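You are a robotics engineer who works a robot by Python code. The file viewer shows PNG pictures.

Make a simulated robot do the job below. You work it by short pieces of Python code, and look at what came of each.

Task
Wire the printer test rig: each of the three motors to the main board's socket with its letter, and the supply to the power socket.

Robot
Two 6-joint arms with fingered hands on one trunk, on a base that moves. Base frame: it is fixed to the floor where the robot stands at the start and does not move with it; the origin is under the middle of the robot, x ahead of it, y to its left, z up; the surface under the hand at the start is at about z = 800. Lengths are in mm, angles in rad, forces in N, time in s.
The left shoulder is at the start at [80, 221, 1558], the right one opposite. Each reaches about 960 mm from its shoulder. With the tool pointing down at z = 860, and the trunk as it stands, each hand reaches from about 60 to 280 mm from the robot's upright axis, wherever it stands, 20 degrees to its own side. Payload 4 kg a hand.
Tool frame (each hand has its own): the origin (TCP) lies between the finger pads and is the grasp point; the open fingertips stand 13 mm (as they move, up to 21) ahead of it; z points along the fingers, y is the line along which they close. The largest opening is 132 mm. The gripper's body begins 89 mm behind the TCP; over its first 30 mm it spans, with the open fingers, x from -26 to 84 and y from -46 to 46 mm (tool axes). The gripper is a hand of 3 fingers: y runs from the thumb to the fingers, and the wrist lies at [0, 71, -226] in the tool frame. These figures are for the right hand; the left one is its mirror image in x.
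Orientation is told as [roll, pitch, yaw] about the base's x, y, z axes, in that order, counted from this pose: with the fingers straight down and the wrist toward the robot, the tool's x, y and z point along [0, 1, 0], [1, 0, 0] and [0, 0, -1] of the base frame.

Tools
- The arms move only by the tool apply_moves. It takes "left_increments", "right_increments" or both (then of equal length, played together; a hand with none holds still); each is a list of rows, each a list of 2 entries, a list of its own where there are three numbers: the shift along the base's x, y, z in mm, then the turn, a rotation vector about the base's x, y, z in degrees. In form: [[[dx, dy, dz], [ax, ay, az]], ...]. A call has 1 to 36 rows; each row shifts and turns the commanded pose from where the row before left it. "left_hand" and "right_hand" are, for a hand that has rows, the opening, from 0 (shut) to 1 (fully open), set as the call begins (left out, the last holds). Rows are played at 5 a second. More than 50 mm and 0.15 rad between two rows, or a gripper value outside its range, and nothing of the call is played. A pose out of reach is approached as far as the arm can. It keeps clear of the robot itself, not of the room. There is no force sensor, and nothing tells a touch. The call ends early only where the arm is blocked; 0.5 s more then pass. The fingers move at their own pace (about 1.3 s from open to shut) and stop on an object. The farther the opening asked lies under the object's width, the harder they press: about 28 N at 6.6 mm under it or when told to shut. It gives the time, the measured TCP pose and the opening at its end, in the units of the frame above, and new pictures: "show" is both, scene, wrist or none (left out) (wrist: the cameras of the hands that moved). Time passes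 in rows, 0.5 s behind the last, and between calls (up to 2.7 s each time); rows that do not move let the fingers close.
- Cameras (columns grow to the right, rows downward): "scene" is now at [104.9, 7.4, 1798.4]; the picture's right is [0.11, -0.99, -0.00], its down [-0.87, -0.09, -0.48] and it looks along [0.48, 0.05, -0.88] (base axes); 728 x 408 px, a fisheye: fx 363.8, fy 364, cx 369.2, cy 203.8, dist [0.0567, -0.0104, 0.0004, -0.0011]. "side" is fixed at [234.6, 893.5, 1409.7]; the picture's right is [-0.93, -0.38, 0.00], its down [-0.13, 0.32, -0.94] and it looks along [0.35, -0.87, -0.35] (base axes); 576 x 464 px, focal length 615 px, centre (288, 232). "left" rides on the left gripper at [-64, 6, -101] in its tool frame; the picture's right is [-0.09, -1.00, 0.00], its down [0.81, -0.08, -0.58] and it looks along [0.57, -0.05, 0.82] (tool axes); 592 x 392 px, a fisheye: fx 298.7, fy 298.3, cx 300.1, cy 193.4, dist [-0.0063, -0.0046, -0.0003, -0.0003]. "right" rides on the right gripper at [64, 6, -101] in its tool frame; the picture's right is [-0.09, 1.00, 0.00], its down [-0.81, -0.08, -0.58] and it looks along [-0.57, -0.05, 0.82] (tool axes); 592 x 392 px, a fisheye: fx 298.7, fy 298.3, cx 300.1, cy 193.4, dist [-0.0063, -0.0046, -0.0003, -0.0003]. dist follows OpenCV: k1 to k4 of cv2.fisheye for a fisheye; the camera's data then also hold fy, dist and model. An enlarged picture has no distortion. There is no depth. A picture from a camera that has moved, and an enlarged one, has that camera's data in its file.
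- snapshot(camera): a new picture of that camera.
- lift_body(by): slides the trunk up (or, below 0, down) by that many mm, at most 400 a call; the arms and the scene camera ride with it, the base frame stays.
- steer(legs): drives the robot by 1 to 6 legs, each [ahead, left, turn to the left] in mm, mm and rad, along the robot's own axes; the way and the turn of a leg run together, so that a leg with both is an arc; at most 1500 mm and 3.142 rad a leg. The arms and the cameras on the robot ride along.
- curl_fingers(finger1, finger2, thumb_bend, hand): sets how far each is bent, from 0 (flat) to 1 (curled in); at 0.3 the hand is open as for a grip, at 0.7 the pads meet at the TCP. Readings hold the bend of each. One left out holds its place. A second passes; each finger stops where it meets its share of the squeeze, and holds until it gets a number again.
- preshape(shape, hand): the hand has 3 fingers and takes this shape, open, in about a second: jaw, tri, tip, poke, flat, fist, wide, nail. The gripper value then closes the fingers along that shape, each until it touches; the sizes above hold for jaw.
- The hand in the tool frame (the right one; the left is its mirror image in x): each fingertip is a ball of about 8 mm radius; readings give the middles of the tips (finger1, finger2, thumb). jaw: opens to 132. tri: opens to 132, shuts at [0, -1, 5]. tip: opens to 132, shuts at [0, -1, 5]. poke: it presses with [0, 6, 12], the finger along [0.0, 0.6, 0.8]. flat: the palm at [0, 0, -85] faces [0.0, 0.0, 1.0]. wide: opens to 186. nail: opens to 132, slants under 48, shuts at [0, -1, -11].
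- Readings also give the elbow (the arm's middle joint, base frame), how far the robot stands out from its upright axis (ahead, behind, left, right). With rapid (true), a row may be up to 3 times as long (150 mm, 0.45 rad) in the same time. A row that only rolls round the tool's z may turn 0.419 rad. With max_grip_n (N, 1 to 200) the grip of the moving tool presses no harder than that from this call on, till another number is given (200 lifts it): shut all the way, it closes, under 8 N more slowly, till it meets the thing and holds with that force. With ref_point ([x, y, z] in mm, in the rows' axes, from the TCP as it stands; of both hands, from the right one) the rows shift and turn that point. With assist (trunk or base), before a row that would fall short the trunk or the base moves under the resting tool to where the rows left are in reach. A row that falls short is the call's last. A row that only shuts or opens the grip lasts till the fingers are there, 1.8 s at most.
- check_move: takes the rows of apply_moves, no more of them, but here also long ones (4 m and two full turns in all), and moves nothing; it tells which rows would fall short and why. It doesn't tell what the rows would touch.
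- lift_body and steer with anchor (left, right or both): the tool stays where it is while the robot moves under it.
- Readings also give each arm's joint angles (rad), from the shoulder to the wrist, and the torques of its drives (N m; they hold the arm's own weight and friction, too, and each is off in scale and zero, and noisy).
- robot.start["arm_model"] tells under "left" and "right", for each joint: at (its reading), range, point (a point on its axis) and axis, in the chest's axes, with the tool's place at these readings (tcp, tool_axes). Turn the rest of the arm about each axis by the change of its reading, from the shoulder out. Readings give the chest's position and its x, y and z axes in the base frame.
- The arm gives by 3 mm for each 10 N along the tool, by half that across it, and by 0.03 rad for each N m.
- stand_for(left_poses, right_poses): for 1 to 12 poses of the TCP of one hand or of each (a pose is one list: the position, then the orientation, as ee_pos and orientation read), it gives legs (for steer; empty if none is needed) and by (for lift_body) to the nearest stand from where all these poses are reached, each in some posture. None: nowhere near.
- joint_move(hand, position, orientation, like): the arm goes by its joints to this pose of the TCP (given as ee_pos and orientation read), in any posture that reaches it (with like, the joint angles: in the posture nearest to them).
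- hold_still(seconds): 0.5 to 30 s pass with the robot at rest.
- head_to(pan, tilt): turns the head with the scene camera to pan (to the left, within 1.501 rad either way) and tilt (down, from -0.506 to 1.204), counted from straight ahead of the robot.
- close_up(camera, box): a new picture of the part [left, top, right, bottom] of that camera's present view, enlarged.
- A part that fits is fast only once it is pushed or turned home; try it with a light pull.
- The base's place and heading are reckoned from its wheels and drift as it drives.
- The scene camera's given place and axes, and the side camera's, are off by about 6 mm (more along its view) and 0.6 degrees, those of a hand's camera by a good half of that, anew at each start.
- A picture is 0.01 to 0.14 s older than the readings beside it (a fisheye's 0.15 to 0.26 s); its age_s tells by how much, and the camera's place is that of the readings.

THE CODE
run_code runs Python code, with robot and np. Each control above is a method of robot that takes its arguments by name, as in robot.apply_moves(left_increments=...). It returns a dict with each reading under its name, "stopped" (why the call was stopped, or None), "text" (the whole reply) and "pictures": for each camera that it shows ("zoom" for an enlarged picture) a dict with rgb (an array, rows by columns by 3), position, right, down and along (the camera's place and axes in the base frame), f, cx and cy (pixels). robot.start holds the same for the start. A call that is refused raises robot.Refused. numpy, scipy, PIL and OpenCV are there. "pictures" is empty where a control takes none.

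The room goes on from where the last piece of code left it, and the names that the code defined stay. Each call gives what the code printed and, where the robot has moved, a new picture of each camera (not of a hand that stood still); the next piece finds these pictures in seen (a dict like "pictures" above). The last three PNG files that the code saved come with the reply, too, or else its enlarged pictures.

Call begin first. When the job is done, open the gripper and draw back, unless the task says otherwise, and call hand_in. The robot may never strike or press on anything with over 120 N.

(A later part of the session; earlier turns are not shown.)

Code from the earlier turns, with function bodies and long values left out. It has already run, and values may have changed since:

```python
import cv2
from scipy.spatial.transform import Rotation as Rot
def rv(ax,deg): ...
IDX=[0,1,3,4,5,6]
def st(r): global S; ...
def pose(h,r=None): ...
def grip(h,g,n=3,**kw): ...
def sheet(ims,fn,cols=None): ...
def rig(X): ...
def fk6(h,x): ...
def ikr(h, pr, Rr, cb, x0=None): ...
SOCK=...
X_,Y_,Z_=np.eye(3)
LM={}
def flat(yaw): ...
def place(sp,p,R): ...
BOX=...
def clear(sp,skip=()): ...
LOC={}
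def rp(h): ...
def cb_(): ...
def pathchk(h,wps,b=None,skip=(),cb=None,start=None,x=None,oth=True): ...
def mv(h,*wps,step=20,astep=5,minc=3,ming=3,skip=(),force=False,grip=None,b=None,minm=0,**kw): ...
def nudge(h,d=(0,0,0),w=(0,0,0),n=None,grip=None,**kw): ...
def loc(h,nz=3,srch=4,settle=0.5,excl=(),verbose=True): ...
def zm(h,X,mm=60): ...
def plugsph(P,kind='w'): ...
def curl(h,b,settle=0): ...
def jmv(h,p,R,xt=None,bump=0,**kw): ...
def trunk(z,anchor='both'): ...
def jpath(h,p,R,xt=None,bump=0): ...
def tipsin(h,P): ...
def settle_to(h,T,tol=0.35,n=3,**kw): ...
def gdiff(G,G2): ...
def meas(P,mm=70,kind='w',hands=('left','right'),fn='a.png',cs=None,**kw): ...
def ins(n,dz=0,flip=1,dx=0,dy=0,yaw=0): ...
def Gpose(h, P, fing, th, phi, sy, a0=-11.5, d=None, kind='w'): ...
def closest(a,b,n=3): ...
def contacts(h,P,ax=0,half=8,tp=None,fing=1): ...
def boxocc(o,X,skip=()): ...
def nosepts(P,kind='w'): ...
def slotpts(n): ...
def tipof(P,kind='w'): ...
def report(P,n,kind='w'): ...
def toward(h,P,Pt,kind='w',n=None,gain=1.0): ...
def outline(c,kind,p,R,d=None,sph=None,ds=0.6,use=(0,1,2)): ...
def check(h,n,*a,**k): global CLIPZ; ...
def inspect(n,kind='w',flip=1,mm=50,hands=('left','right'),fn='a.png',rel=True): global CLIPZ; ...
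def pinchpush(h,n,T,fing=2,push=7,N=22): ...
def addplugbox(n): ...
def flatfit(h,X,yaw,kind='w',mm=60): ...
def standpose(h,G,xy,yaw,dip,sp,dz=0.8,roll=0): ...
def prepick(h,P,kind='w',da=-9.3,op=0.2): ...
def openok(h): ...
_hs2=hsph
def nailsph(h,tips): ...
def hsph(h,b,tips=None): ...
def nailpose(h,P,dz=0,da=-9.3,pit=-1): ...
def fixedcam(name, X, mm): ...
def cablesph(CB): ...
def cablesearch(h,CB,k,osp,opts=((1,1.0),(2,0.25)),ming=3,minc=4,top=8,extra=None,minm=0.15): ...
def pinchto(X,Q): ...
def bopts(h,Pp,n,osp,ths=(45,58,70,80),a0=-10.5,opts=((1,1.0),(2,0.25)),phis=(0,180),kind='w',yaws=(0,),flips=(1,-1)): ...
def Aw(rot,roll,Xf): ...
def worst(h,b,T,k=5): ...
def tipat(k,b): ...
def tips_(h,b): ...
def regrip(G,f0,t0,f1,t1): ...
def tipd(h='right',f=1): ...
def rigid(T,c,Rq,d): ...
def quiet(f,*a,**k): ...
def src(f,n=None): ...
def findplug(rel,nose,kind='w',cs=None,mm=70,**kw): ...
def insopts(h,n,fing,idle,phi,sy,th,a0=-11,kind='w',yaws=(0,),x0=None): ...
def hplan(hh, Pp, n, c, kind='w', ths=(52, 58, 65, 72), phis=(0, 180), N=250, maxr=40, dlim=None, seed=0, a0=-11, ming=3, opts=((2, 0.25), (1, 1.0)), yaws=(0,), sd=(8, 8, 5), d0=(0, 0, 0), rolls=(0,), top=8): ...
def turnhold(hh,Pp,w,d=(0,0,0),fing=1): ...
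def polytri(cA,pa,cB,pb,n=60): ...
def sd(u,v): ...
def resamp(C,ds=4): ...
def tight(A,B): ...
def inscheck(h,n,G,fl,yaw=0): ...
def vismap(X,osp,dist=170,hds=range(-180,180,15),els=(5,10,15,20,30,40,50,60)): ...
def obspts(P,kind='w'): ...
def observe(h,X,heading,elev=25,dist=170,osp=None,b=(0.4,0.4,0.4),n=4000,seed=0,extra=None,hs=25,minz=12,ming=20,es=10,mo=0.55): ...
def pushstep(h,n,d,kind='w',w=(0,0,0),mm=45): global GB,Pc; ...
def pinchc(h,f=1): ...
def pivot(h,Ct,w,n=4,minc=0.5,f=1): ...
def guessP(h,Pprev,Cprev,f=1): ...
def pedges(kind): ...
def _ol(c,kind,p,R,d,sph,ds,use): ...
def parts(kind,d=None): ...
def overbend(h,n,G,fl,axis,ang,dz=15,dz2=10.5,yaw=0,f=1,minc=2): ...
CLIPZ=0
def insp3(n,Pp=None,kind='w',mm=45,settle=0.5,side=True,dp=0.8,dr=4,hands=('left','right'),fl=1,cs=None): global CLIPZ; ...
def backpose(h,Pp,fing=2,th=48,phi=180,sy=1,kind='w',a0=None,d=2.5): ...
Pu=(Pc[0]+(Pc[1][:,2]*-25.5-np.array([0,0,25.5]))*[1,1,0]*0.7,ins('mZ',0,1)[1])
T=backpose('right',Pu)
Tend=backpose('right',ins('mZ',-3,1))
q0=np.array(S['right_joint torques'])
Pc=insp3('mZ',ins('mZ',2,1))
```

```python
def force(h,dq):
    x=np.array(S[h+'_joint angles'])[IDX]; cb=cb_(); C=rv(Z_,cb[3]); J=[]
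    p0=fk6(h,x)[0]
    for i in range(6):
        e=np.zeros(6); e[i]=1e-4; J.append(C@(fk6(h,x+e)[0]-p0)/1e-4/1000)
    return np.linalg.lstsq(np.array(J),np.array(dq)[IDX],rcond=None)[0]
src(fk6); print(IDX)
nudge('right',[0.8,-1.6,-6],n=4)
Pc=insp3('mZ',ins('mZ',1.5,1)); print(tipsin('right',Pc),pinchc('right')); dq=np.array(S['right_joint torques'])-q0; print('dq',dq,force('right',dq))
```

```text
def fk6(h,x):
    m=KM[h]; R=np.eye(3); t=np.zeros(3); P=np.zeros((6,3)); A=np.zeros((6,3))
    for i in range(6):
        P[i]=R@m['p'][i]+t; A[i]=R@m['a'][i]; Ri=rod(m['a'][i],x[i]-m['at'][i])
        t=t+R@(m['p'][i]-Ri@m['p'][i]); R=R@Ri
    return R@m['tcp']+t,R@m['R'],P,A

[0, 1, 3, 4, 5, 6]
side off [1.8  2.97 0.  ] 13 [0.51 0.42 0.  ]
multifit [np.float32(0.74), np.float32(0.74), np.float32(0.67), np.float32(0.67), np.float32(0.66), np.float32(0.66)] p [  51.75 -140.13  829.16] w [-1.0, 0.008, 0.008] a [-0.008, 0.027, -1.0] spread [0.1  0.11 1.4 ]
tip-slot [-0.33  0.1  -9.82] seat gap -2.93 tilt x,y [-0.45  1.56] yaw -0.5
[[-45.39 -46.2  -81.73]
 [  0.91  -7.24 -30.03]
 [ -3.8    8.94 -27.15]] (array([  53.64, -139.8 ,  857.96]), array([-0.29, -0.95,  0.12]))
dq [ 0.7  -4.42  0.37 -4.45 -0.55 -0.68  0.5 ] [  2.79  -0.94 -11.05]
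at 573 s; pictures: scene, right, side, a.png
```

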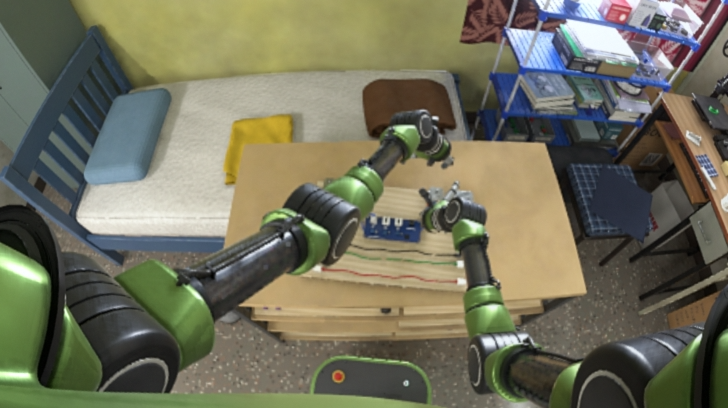

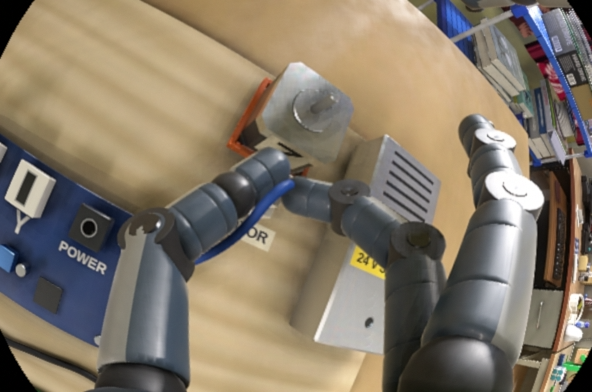

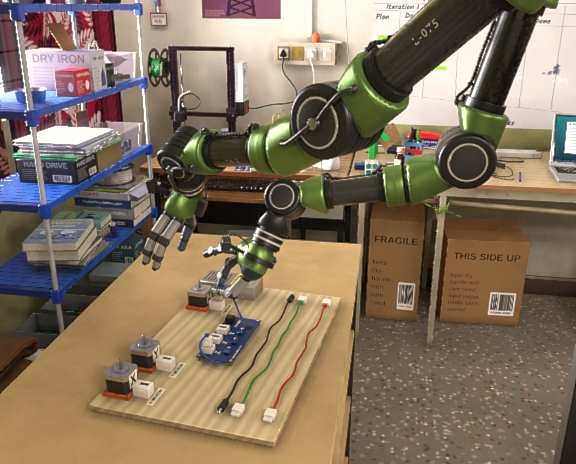

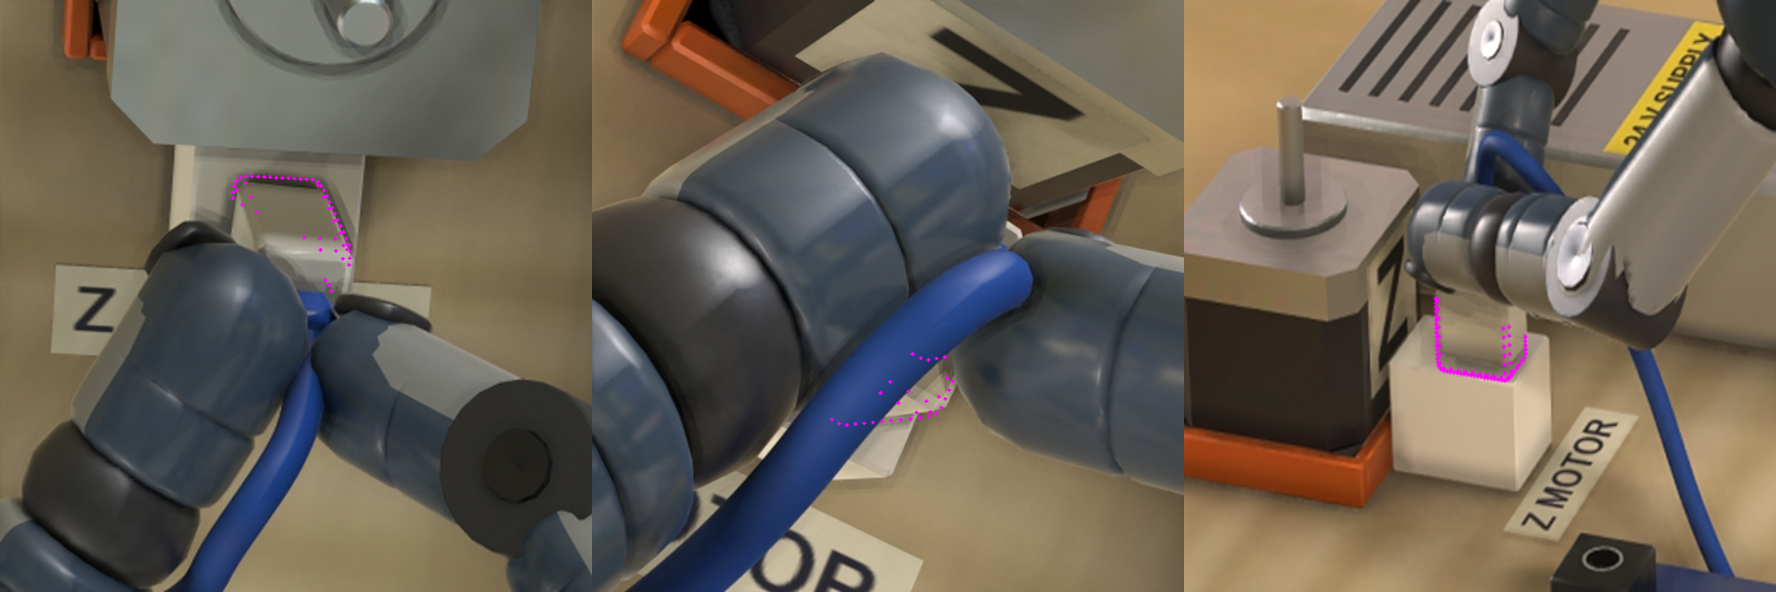

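```python
z0=rig(pose('right')[0])
nudge('right',[0,0,-4],n=3); dq=np.array(S['right_joint torques'])-q0; print('F',force('right',dq),rig(pose('right')[0])-z0)
nudge('right',[-0.8,0,7],n=3); dq=np.array(S['right_joint torques'])-q0; print('F',force('right',dq),rig(pose('right')[0])-z0)
curl('right',[None,0.62,0.64],0.5)
p,R=rp('right'); print(R[:,2])
nudge('right',[-3,0,14],n=3)
Pc=insp3('mZ',ins('mZ',0.3,1))
```

```text
F [  6.06  -3.16 -19.44] [ 0.06  1.4  -0.3 ]
F [ 0.1  -1.37 -4.98] [-0.2   1.83  1.3 ]
curl right [0.25, 0.62, 0.64] [[12.1, 78.9, 3.3], [-11.8, 21.4, 4.3], [-0.1, -18.9, 3.6]]
[ 0.74 -0.06 -0.67]
side off [1.87 2.95 0.  ] 14 [0.62 0.4  0.  ]
multifit [np.float32(0.8), np.float32(0.8), np.float32(0.8), np.float32(0.8), np.float32(0.8), np.float32(0.8)] p [  51.19 -139.8   831.97] w [-0.997, 0.056, 0.058] a [-0.058, -0.001, -0.998] spread [0.21 0.02 0.06]
tip-slot [-1.24  0.24 -7.01] seat gap -0.12 tilt x,y [-3.32 -0.06] yaw -3.2
at 577 s; pictures: scene, right, side, a.png
```

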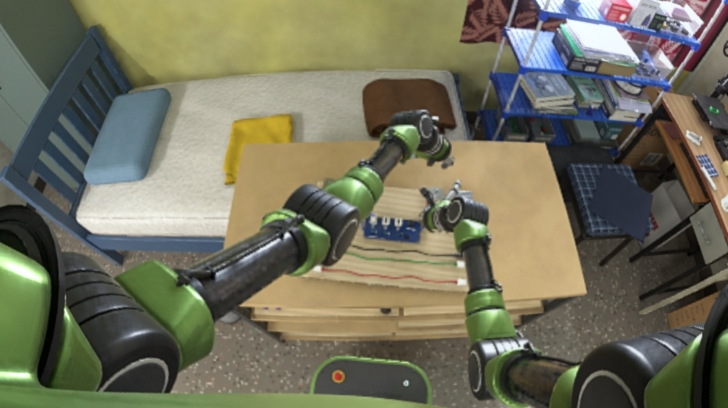

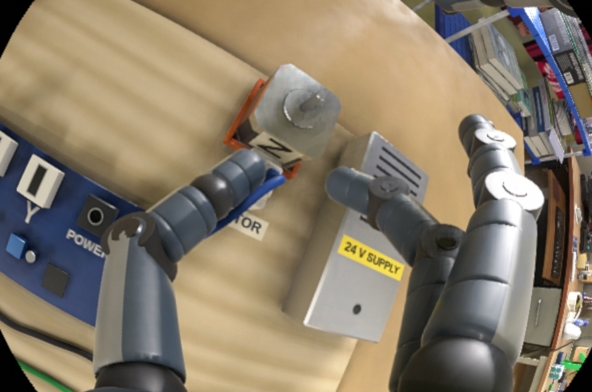

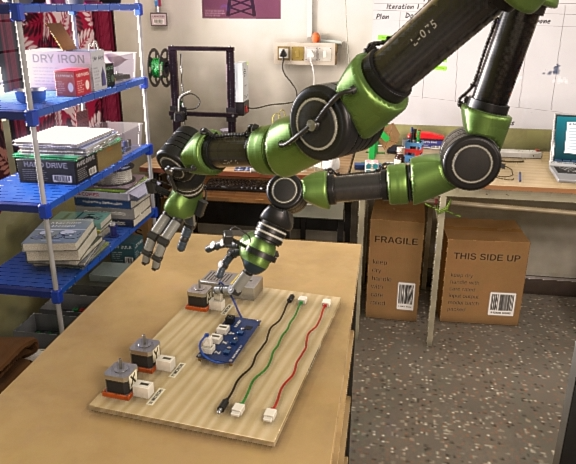

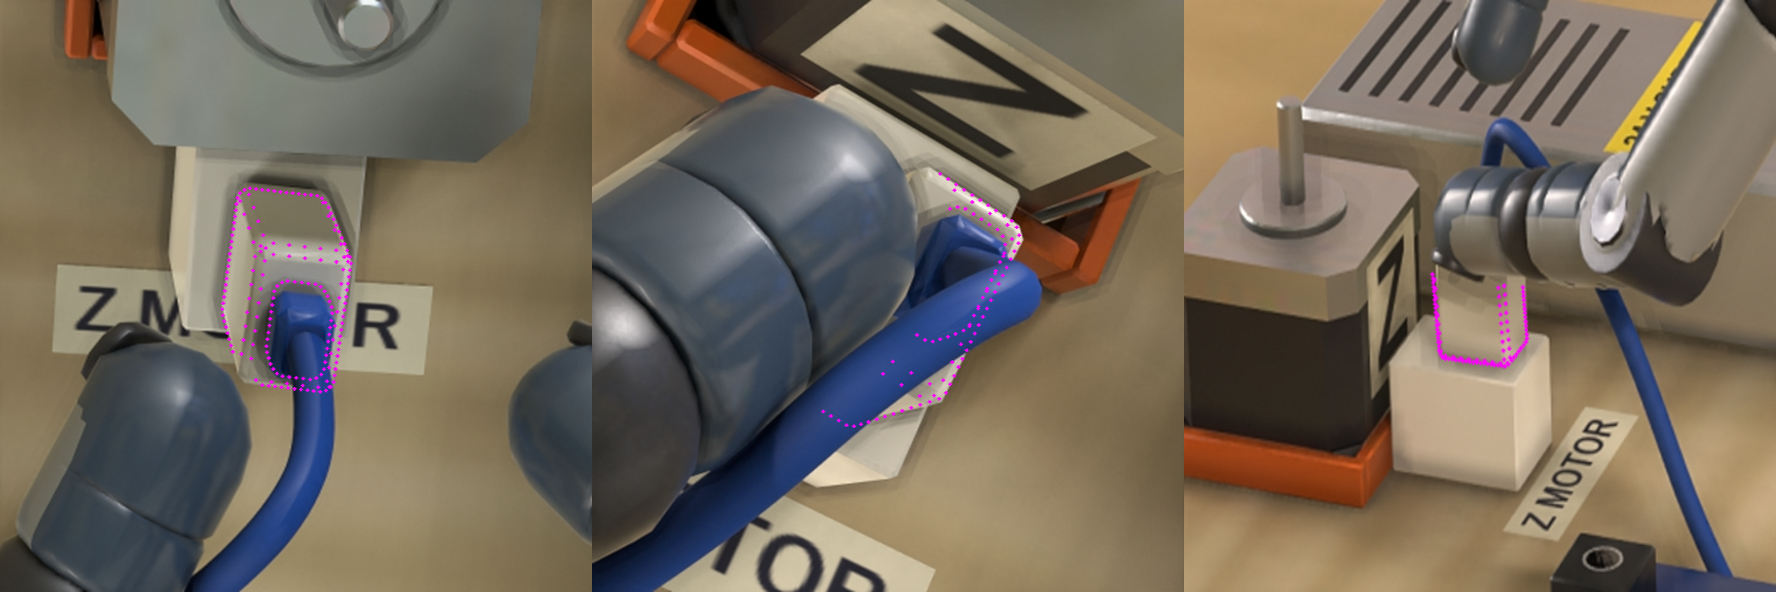

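```python
src(addplugbox)
p,R=rp('right')
mv('right',(p+[0,4,15],R),(p+[-15,0,50],R),step=8)
addplugbox('mZ')
p,R=rp('left'); mv('left',(p+[-40,60,40],R))
loc('left',excl=('mZ','bZ')); loc('right',settle=0,excl=('mZ','bZ'))
ims=[zm('left',[0,45,835],110)['rgb'],zm('right',[20,-125,840],130)['rgb'],cv2.resize(fixedcam('side',[0,-40,830],260)['rgb'],(735,592))]
sheet([cv2.resize(i,(592,592)) for i in ims],'a.png',3)
```

```text
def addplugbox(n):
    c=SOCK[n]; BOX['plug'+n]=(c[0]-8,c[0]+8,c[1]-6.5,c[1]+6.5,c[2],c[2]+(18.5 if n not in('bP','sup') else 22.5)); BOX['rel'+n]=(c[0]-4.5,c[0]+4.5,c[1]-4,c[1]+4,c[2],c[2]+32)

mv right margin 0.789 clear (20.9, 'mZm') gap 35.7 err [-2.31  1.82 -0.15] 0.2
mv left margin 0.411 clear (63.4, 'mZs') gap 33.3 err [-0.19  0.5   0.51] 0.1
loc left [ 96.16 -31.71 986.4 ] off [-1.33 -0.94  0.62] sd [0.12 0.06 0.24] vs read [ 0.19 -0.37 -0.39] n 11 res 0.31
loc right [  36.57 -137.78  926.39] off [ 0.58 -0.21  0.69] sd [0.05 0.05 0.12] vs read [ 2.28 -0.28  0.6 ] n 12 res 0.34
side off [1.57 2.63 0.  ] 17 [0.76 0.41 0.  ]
at 581 s; pictures: scene, right, left, side, a.png
```

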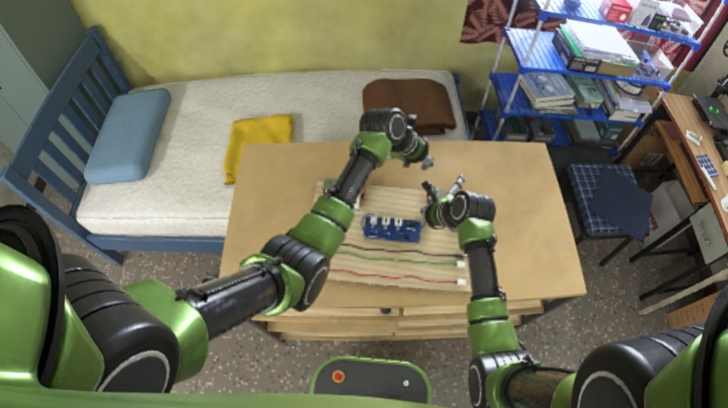

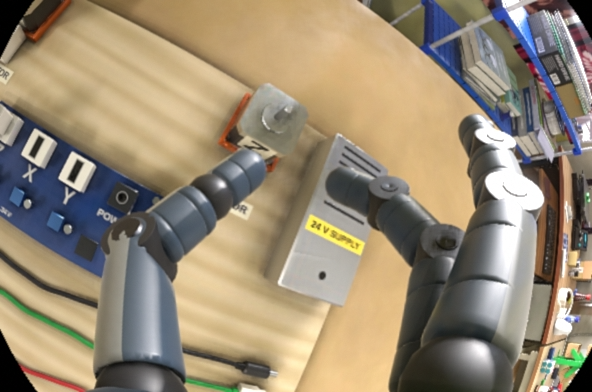

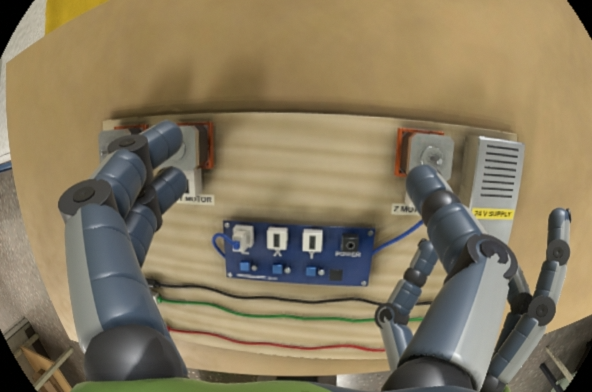

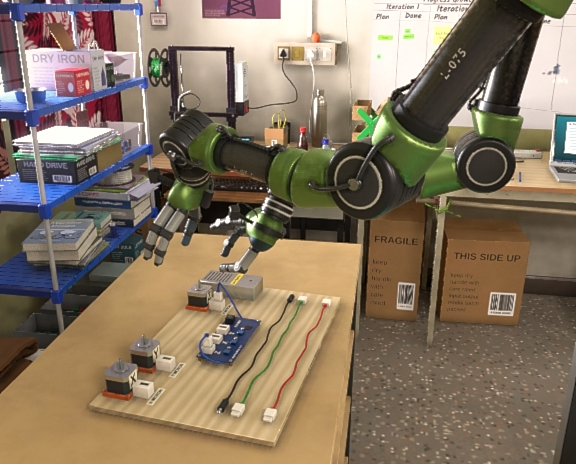

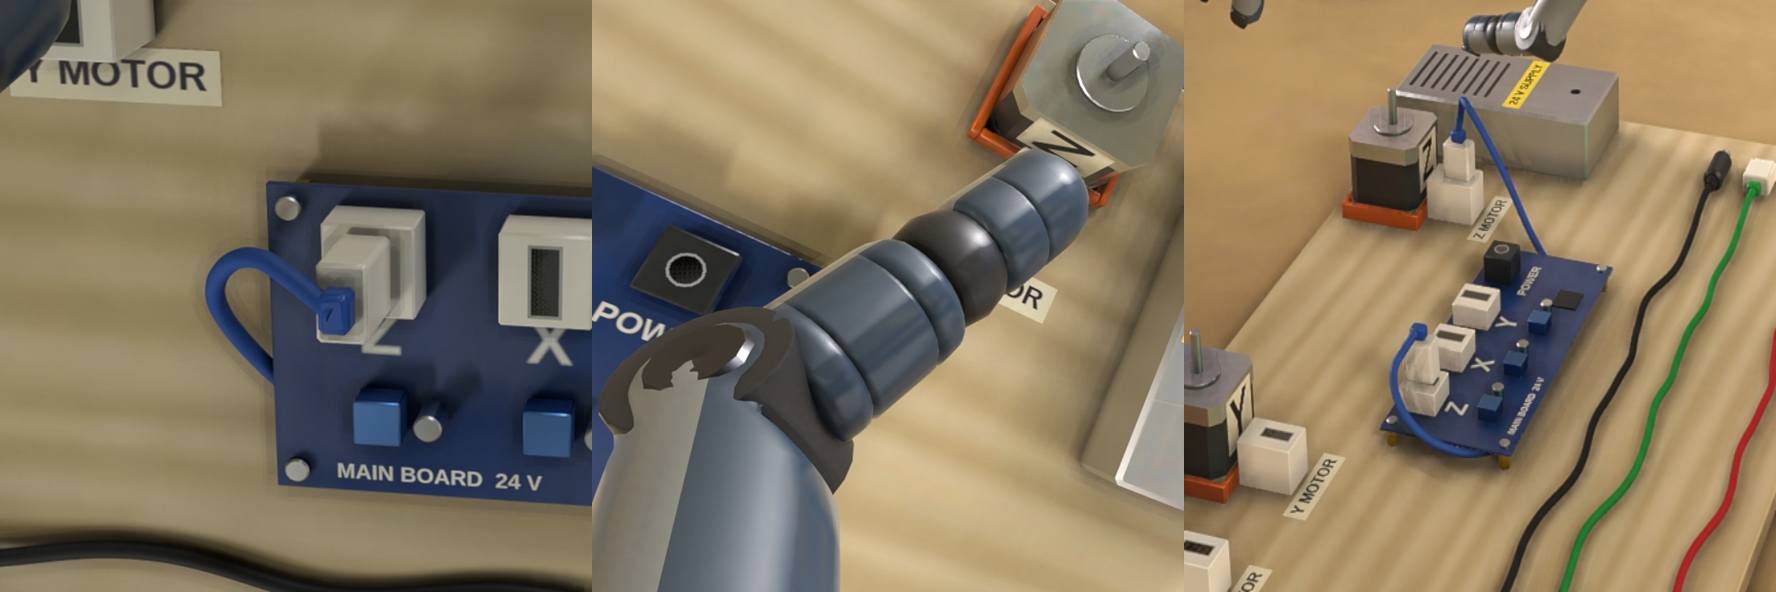

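```python
for f in [trunk,cb_,ikr,jpath,flat,nailsph,cablesph,plugsph,clear]: src(f)
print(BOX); print(cb_())
Pg=(np.array([-110,-231,817.]),flat(-90)); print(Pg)
for cz in [1500,1520,1540,1560,1580,1600]:
    cb=cb_().copy(); cb[2]=cz
    print(cz,[ (np.round(ikr('right',*nailpose('right',(np.array([x,-231,817.]),flat(-90)),dz),cb)[1],2)) for x in (-110,-163) for dz in (0,50)])
for n in ['bX','bY']:
  for fing,idle in [(2,0.25),(1,1.0)]:
    for phi in [0,90,180,270]:
      for sy in [1,-1]:
        for th in [35,45,55,65]:
            io_=insopts('right',n,fing,idle,phi,sy,th,a0=-13)
            io_=[i for i in io_ if i[0]==1]
            if io_ and n=='bX': print(n,fing,phi,sy,th,io_)
```

```text
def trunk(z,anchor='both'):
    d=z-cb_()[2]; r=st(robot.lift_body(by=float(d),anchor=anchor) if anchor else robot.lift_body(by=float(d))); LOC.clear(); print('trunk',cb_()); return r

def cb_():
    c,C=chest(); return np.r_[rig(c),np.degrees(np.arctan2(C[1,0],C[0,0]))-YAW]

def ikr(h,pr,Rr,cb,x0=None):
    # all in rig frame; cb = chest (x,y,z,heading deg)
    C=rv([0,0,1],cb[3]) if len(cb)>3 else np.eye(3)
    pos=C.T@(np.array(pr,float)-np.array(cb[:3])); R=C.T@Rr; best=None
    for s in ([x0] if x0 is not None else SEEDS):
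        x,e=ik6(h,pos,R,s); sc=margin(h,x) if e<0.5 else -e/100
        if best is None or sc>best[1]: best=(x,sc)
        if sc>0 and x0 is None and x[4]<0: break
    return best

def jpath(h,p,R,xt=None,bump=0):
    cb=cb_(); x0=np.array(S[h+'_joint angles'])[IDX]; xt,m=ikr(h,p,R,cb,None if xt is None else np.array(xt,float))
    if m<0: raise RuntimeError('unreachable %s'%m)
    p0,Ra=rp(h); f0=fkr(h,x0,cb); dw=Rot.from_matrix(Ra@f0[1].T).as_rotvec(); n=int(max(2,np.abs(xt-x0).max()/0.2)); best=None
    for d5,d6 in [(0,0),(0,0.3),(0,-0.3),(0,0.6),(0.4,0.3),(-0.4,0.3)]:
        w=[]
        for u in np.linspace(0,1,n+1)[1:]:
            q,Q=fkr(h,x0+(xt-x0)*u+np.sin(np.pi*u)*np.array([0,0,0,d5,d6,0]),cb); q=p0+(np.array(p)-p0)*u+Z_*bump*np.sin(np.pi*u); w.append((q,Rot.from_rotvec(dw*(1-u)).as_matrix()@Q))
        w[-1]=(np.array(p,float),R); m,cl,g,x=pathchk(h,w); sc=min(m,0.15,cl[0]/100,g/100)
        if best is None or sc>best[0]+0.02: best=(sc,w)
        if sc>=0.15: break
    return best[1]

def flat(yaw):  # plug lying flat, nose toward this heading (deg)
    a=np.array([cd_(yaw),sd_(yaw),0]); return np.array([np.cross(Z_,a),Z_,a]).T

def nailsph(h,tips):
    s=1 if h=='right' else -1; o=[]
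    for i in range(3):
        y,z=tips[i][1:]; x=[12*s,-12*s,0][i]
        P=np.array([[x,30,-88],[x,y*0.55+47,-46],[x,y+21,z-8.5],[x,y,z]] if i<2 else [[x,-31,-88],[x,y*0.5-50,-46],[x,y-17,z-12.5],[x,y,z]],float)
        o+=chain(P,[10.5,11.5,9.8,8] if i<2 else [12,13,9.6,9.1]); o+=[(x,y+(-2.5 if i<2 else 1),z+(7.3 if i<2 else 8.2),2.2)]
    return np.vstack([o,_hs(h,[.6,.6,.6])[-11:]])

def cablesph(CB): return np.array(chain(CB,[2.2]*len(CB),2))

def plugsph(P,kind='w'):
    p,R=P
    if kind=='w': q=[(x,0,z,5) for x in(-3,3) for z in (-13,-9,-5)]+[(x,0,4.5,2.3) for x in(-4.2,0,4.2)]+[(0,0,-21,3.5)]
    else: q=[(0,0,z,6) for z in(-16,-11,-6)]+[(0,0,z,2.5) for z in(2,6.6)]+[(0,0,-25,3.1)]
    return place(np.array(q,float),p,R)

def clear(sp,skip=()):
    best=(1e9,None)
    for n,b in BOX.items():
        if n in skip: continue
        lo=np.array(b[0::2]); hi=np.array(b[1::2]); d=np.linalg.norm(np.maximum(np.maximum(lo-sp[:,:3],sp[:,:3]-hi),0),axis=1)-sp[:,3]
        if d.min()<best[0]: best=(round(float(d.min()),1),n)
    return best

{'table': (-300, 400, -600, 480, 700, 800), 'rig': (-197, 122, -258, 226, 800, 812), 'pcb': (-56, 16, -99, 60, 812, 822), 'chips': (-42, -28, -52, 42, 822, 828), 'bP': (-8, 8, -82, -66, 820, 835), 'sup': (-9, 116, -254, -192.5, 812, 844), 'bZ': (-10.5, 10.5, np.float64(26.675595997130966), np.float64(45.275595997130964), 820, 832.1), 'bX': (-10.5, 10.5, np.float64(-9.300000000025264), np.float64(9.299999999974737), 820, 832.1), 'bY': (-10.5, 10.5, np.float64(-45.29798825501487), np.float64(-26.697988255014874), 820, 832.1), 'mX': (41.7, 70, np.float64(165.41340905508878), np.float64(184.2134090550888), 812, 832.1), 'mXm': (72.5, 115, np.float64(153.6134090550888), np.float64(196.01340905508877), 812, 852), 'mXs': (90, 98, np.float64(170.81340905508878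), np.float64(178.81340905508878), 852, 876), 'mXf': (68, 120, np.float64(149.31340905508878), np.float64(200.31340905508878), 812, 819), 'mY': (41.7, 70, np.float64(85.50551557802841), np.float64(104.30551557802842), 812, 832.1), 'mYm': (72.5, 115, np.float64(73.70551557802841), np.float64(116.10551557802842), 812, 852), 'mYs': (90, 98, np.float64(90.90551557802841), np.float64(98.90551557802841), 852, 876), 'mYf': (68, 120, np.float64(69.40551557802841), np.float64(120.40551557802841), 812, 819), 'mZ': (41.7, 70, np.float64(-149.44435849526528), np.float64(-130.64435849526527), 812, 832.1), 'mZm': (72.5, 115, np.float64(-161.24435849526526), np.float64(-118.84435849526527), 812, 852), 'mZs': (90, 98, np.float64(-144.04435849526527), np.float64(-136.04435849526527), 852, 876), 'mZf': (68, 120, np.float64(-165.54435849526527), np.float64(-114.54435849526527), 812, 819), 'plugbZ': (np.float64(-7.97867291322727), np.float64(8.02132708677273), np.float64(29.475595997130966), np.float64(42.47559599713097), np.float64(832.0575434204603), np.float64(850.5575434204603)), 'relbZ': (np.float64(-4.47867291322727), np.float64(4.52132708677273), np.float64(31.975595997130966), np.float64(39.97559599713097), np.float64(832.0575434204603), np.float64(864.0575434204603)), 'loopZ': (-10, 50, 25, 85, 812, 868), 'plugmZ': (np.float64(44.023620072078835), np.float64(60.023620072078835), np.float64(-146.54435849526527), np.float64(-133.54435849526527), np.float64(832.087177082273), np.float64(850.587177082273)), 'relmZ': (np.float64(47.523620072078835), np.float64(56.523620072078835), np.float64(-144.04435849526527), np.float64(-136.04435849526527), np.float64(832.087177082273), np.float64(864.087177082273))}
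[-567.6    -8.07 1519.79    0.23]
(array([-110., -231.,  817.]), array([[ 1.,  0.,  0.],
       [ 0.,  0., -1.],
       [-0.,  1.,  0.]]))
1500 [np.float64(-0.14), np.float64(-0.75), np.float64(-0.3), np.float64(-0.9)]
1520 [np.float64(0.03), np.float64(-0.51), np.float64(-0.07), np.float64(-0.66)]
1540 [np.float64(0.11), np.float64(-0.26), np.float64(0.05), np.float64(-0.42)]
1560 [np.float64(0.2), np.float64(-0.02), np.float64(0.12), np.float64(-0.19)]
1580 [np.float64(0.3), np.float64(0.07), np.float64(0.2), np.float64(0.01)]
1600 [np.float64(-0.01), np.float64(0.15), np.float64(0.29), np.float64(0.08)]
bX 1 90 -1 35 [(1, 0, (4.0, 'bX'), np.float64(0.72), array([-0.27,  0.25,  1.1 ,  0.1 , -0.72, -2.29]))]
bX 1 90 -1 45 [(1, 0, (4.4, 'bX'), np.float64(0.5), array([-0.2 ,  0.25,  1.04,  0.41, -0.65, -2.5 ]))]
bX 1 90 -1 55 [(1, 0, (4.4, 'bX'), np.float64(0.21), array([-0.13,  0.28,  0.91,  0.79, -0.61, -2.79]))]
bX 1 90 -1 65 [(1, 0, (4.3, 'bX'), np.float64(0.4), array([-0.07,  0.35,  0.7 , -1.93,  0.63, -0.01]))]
at 581 s; pictures: none, as the robot has not moved
```

```python
BOX['loopZ']=(-6,14,40,72,812,858); BOX['loopZ2']=(-38,0,58,73,812,835); BOX['relbZ']=(-4.5,4.5,33,43,832,858)
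BOX['blueR1']=(30,55,-143,-128,855,882); BOX['blueR2']=(8,32,-132,-116,838,868); BOX['blueR3']=(-15,10,-120,-99,812,845)
def inslist(h,n,a0=-13,phis=(0,90,180,270),ths=(35,45,55,65),kind='w',yaws=(0,),opts=((2,0.25),(1,1.0))):
  for fing,idle in opts:
    for phi in phis:
      for sy in [1,-1]:
        for th in ths:
            for i in insopts(h,n,fing,idle,phi,sy,th,a0=a0,kind=kind,yaws=yaws):
                if i[0]==1:
                    p2,R2,_=Gpose(h,ins(n,0,1,yaw=i[1]),fing,th,phi,sy,a0=a0,kind=kind); print(n,h,fing,phi,sy,th,i[1:],'z',R2[:,2])
inslist('right','bX'); 
```

```text
bX right 2 180 1 55 (0, (0.1, 'plugbZ'), np.float64(0.93), array([-0.51,  0.05,  1.23,  0.37, -0.63,  1.01])) z [ 0.82 -0.04 -0.57]
bX right 2 180 1 65 (0, (-0.0, 'plugbZ'), np.float64(0.86), array([-0.55,  0.03,  1.16,  0.35, -0.38,  0.95])) z [ 0.91 -0.04 -0.42]
bX right 1 90 -1 35 (0, (4.0, 'bX'), np.float64(0.72), array([-0.27,  0.25,  1.1 ,  0.1 , -0.72, -2.29])) z [-0.03  0.57 -0.82]
bX right 1 90 -1 45 (0, (4.4, 'bX'), np.float64(0.5), array([-0.2 ,  0.25,  1.04,  0.41, -0.65, -2.5 ])) z [-0.03  0.71 -0.71]
bX right 1 90 -1 55 (0, (4.4, 'bX'), np.float64(0.21), array([-0.13,  0.28,  0.91,  0.79, -0.61, -2.79])) z [-0.03  0.82 -0.57]
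bX right 1 180 1 35 (0, (0.2, 'relbZ'), np.float64(0.78), array([-0.52,  0.04,  1.22,  0.32, -0.16,  2.22])) z [ 0.57 -0.04 -0.82]
bX right 1 180 1 65 (0, (0.1, 'bY'), np.float64(0.44), array([-0.61,  0.12,  0.74,  0.16,  0.71,  2.17])) z [ 0.91 -0.04 -0.42]
at 581 s; pictures: none, as the robot has not moved
```

```python
trunk(1580,anchor=None)
# park the left hand over the near left of the board, looking at the pick
print(rp('left'),rp('right'))
Tn=nailpose('right',Pg,45); x,m_=ikr('right',*Tn,cb_()); print(x,m_)
O=observe('left',np.array([[-110,-222,817.],[-110,-200,817],[-100,-240,820],[-120,-240,820]]),95,elev=35,dist=260,osp=place(_hs2('right',[0.6,0.6,0.6]),*nailpose('right',Pg,0)),hs=20,es=8,n=3000,mo=1.0,minz=50,ming=60)
print(O[0],pathchk('left',jpath('left',*O,0)))
print(pathchk('right',jpath('right',*Tn,x,20)))
```

```text
trunk [-568.25   -6.69 1580.39    0.23]
(array([  95.7 ,  -31.01, 1044.69]), array([[-0.94,  0.06,  0.35],
       [ 0.09,  0.99,  0.08],
       [-0.34,  0.1 , -0.93]])) (array([  36.12, -139.12,  986.79]), array([[ 0.53,  0.41,  0.74],
       [ 0.66, -0.75, -0.06],
       [ 0.53,  0.52, -0.67]]))
[-0.01  0.28  0.96  0.01 -1.92  0.01] 0.09043575665929371
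observe 517 [ 96.05  40.56 308.55   1.  ] [-0.3  -0.16  1.41  1.45 -1.14  1.09] 0.86
[-177.13  -58.93  925.44] (0.793, (63.0, 'rig'), -9.7, array([-0.3 , -0.16,  1.41,  1.45, -1.14,  1.09]))
(0.088, (14.2, 'sup'), 43.3, array([-0.01,  0.28,  0.96,  0.01, -1.92,  0.01]))
at 582 s; pictures: scene, right, left, side
```

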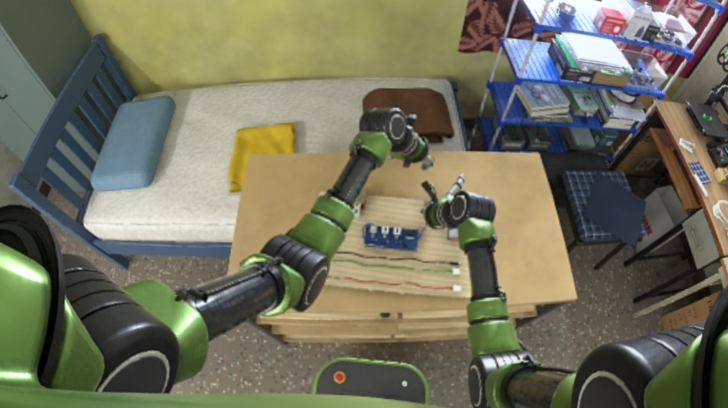

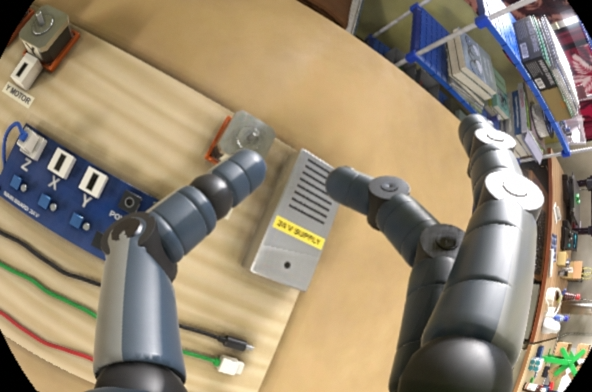

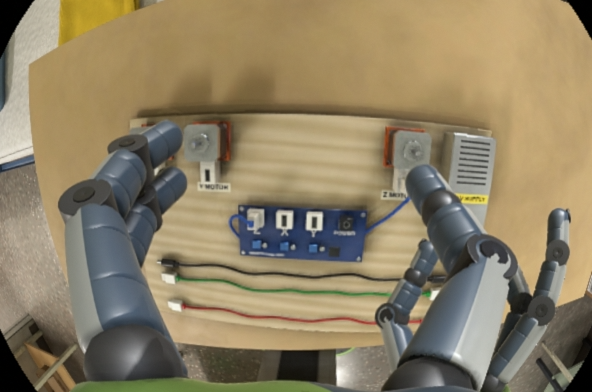

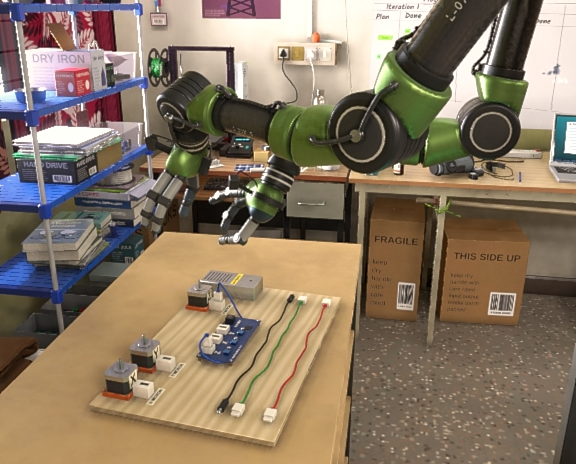

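```python
Pr_=(np.array([-163,-231,817.]),flat(-90))
Tn=nailpose('right',Pr_,60,pit=-8); x,m_=ikr('right',*Tn,cb_()); print(x,m_)
for pit in [-8,-14,8,14]:
    print(pit,ikr('right',*nailpose('right',Pr_,60,pit=pit),cb_()),nailpose('right',Pr_,60,pit=pit)[1][:,2])
```

```text
[-0.01  0.01  1.37  0.01 -1.94  0.02] 0.06900141515563774
-8 (array([-0.01,  0.01,  1.37,  0.01, -1.94,  0.02]), np.float64(0.06900141515563774)) [ 0.14  0.   -0.99]
-14 (array([-0.01, -0.06,  1.45,  0.01, -1.85,  0.02]), np.float64(0.15938371485890057)) [ 0.24  0.   -0.97]
8 (array([-0.01,  0.2 ,  1.07,  0.01, -2.01,  0.01]), np.float64(-0.35992860950802585)) [-0.14  0.   -0.99]
14 (array([-0.01,  0.3 ,  0.9 ,  0.01, -2.01,  0.01]), np.float64(-0.4664264476086396)) [-0.24  0.   -0.97]
at 582 s; pictures: none, as the robot has not moved
```

```python
Tn=nailpose('right',Pr_,60,pit=-14); x,m_=ikr('right',*Tn,cb_())
jmv('right',*Tn,x,bump=30,minc=15)
nudge('right',n=1,max_grip_n=20)
st(robot.preshape(shape='nail',hand='right')); grip('right',0.2,6); print(S['right_fingertips'],S['right_opening'])
print(pathchk('left',jpath('left',*O,20)))
jmv('left',*O,bump=20,minc=20,ming=20)
loc('right',excl=('mZ','bZ')); loc('left',settle=0,excl=('mZ','bZ'))
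LP={}
for nm,X,kd in [('rR',(-163,-222),'w'),('gR',(-110,-222),'w'),('kR',(-85,-218),'k')]:
    LP[nm]=flatfit('right',X,-90,kd,mm=50); LP[nm+'im']=meas.ims[0]
sheet([LP[k+'im'] for k in ['rR','gR','kR']],'a.png',3)
```

```text
mv right margin 0.159 clear (38.7, 'rig') gap 44.1 err [-0.82  0.16 -1.81] 0.2
[[11.5, 20.3, -10.9], [-12.0, 20.5, -11.3], [0.3, -22.2, -11.4]] 26.1
(0.691, (63.0, 'rig'), 18.3, array([-0.3 , -0.16,  1.41,  1.45, -1.15,  1.09]))
Traceback (most recent call last):
  File "code195", line 7, in <module>
    jmv('left',*O,bump=20,minc=20,ming=20)
    ~~~^^^^^^^^^^^^^^^^^^^^^^^^^^^^^^^^^^^
  File "code48", line 11, in jmv
    def jmv(h,p,R,xt=None,bump=0,**kw): return mv(h,*jpath(h,p,R,xt,bump),step=30,astep=7,**kw)
                                               ~~^^^^^^^^^^^^^^^^^^^^^^^^^^^^^^^^^^^^^^^^^^^^^^
  File "code30", line 59, in mv
    if not force and (m<minm or cl[0]<minc or g<ming): raise RuntimeError('path %s margin %s clear %s gap %s q %s'%(h,m,cl,g,x))
                                                       ^^^^^^^^^^^^^^^^^^^^^^^^^^^^^^^^^^^^^^^^^^^^^^^^^^^^^^^^^^^^^^^^^^^^^^^^^
RuntimeError: path left margin 0.691 clear (63.0, 'rig') gap 18.3 q [-0.3  -0.16  1.41  1.45 -1.15  1.09]
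at 589 s; pictures: scene, right, side
```

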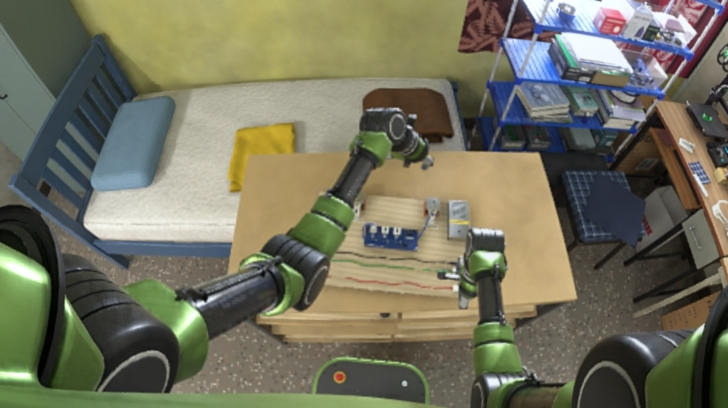

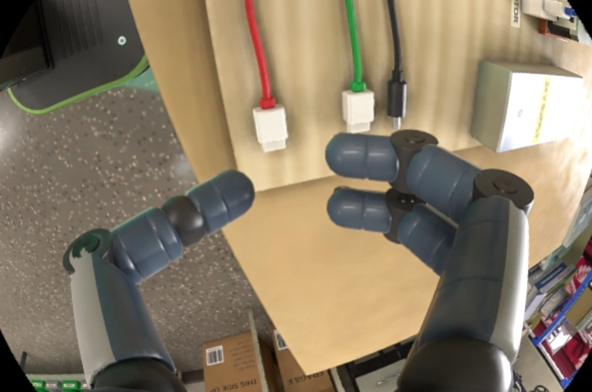

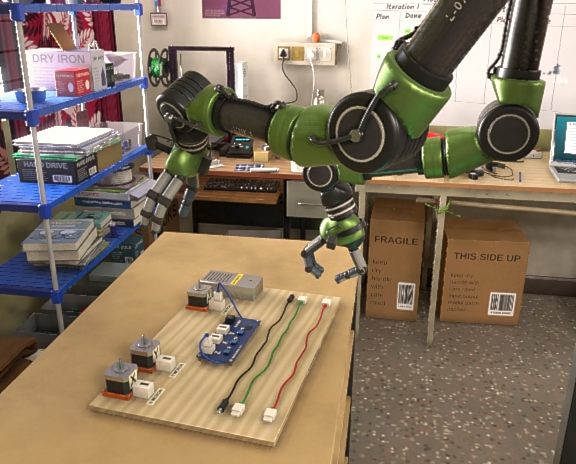

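```python
O=(O[0]+[0,45,5],O[1],O[2])
jmv('left',*O,bump=20,minc=20,ming=20)
loc('right',excl=('mZ','bZ'),srch=6); loc('left',settle=0,excl=('mZ','bZ'),srch=6)
LP={}
for nm,X,kd in [('rR',(-163,-222),'w'),('gR',(-110,-222),'w'),('kR',(-85,-218),'k')]:
    LP[nm]=flatfit('right',X,-90,kd,mm=50); LP[nm+'im']=meas.ims[0]
sheet([LP[k+'im'] for k in ['rR','gR','kR']],'a.png',3)
```

```text
mv left margin 0.642 clear (68.0, 'rig') gap 57.4 err [-0.98 -0.   -0.45] 0.2
loc right [-161.76 -221.87  869.39] off [0. 0. 0.] sd [5. 5. 5.] vs read [ 0.58 -1.37 -0.2 ] n 0 res 0.0
loc left [-177.57  -12.88  931.36] off [0. 0. 0.] sd [5. 5. 5.] vs read [1.04 1.   1.07] n 0 res 0.0
multifit [np.float32(0.88), np.float32(0.88), np.float32(0.88), np.float32(0.88), np.float32(0.88), np.float32(0.88)] p [-162.07 -229.44  817.2 ] w [1.0, -0.003, -0.002] a [-0.003, -1.0, -0.004] spread [0.   0.   0.01]
multifit [np.float32(0.87), np.float32(0.87), np.float32(0.87), np.float32(0.87), np.float32(0.87), np.float32(0.87)] p [-110.78 -227.25  818.46] w [1.0, 0.0, 0.011] a [0.0, -1.0, 0.005] spread [0.01 0.01 0.03]
multifit [np.float32(0.9), np.float32(0.9), np.float32(0.9), np.float32(0.89), np.float32(0.89), np.float32(0.89)] p [ -84.64 -227.05  817.79] w [1.0, -0.009, 0.001] a [-0.009, -1.0, 0.006] spread [0.03 0.02 0.05]
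at 593 s; pictures: scene, left, side, a.png
```

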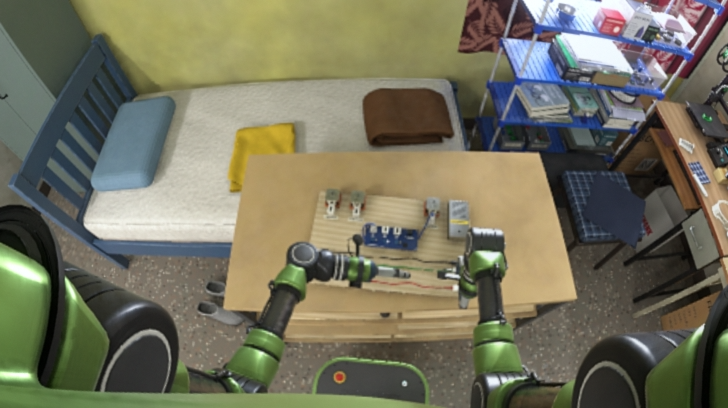

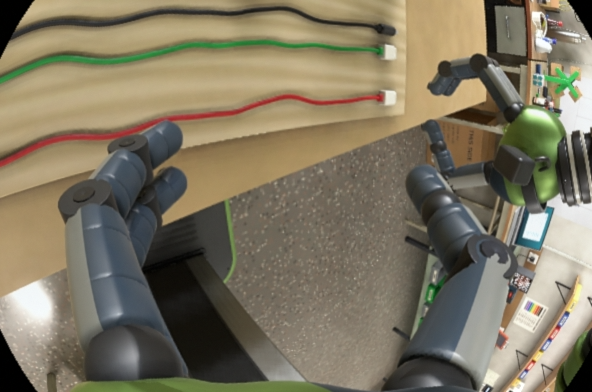

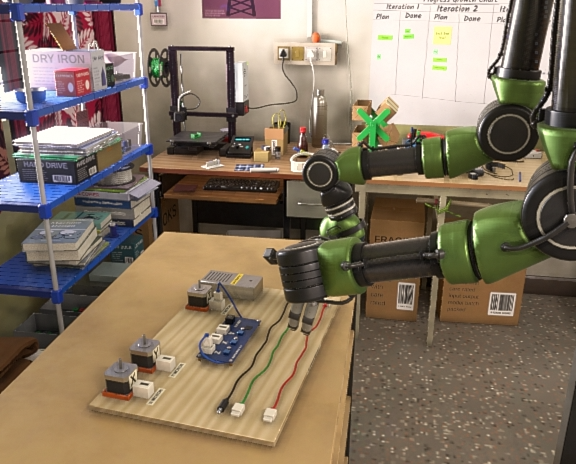

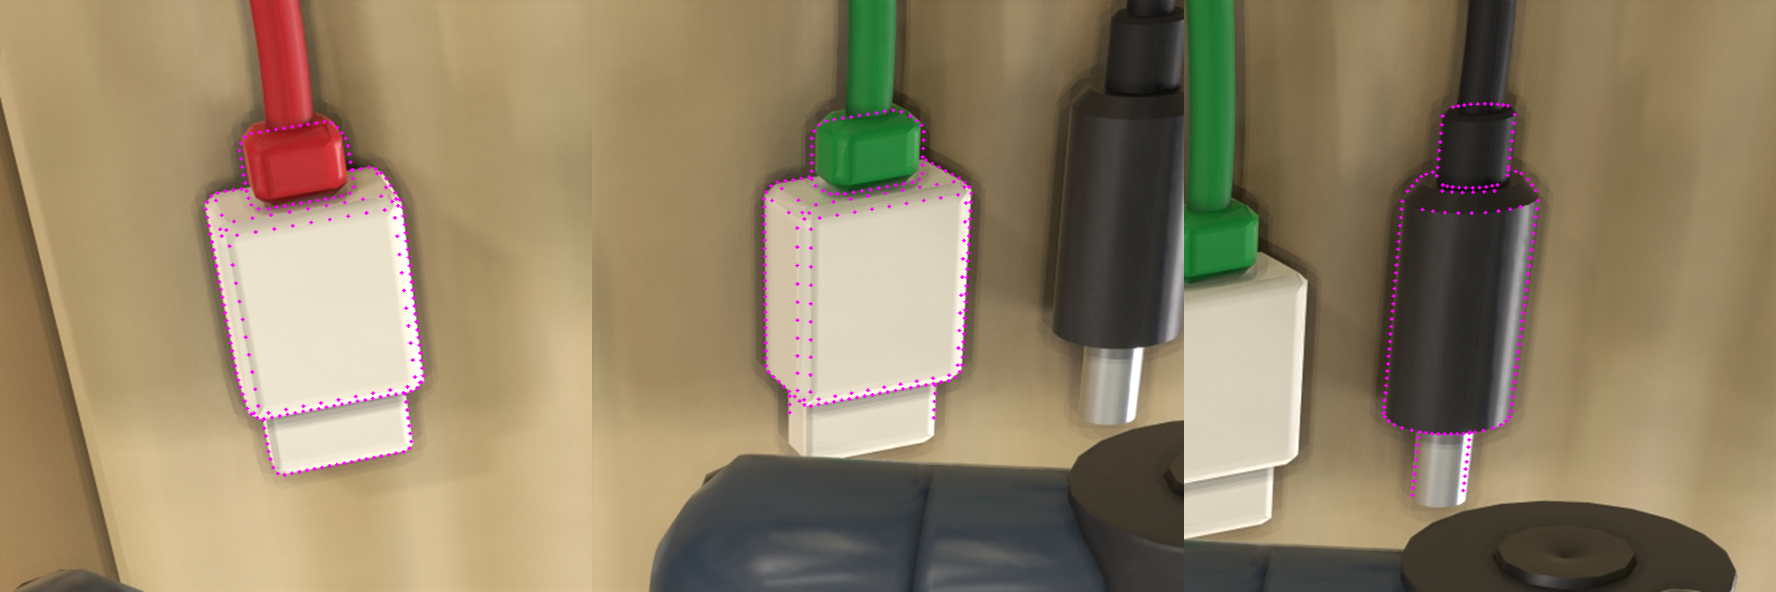

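```python
def plugbox(nm,P,kind='w'):
    q=plugsph(P,kind); lo=(q[:,:3]-q[:,3:]).min(0); hi=(q[:,:3]+q[:,3:]).max(0); BOX['lie'+nm]=(lo[0],hi[0],lo[1],hi[1],812,822 if kind=='w' else 824)
plugbox('gR',LP['gR']); plugbox('kR',LP['kR'],'k'); print(BOX['liegR'])
Pp=LP['rR']
T=nailpose('right',Pp,20,pit=-3); print(pathchk('right',[T]))
mv('right',T,step=10,minc=3); loc('right',verbose=True)
Pp=flatfit('right',(Pp[0]-9*Pp[1][:,2])[:2],-90,mm=45)
T=nailpose('right',Pp,5.5); print(pathchk('right',[T]),clear(place(hsph('right',S['right_bend']),*T),skip=('rig',)))
```

```text
(np.float64(-118.78153417214057), np.float64(-102.78120699350247), np.float64(-234.0475688174189), np.float64(-202.74730524298883), 812, 822)
(0.137, (18.6, 'rig'), 59.0, array([-0.01,  0.12,  1.1 ,  0.01, -1.87,  0.02]))
mv right margin 0.137 clear (18.6, 'rig') gap 59.0 err [ 0.45  0.71 -0.41] 0.1
loc right [-158.48 -218.5   831.63] off [0. 0. 0.] sd [1. 1. 1.] vs read [2.62 0.73 1.44] n 0 res 0.0
multifit [np.float32(0.89), np.float32(0.89), np.float32(0.88), np.float32(0.88), np.float32(0.88), np.float32(0.88)] p [-159.21 -227.6   817.94] w [1.0, -0.001, -0.0] a [-0.001, -1.0, -0.015] spread [0.   0.03 0.05]
(0.16, (3.6, 'liegR'), 62.6, array([-0.02,  0.18,  0.96,  0.01, -1.83,  0.02])) (3.6, 'liegR')
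at 594 s; pictures: scene, right, side, a.png
```

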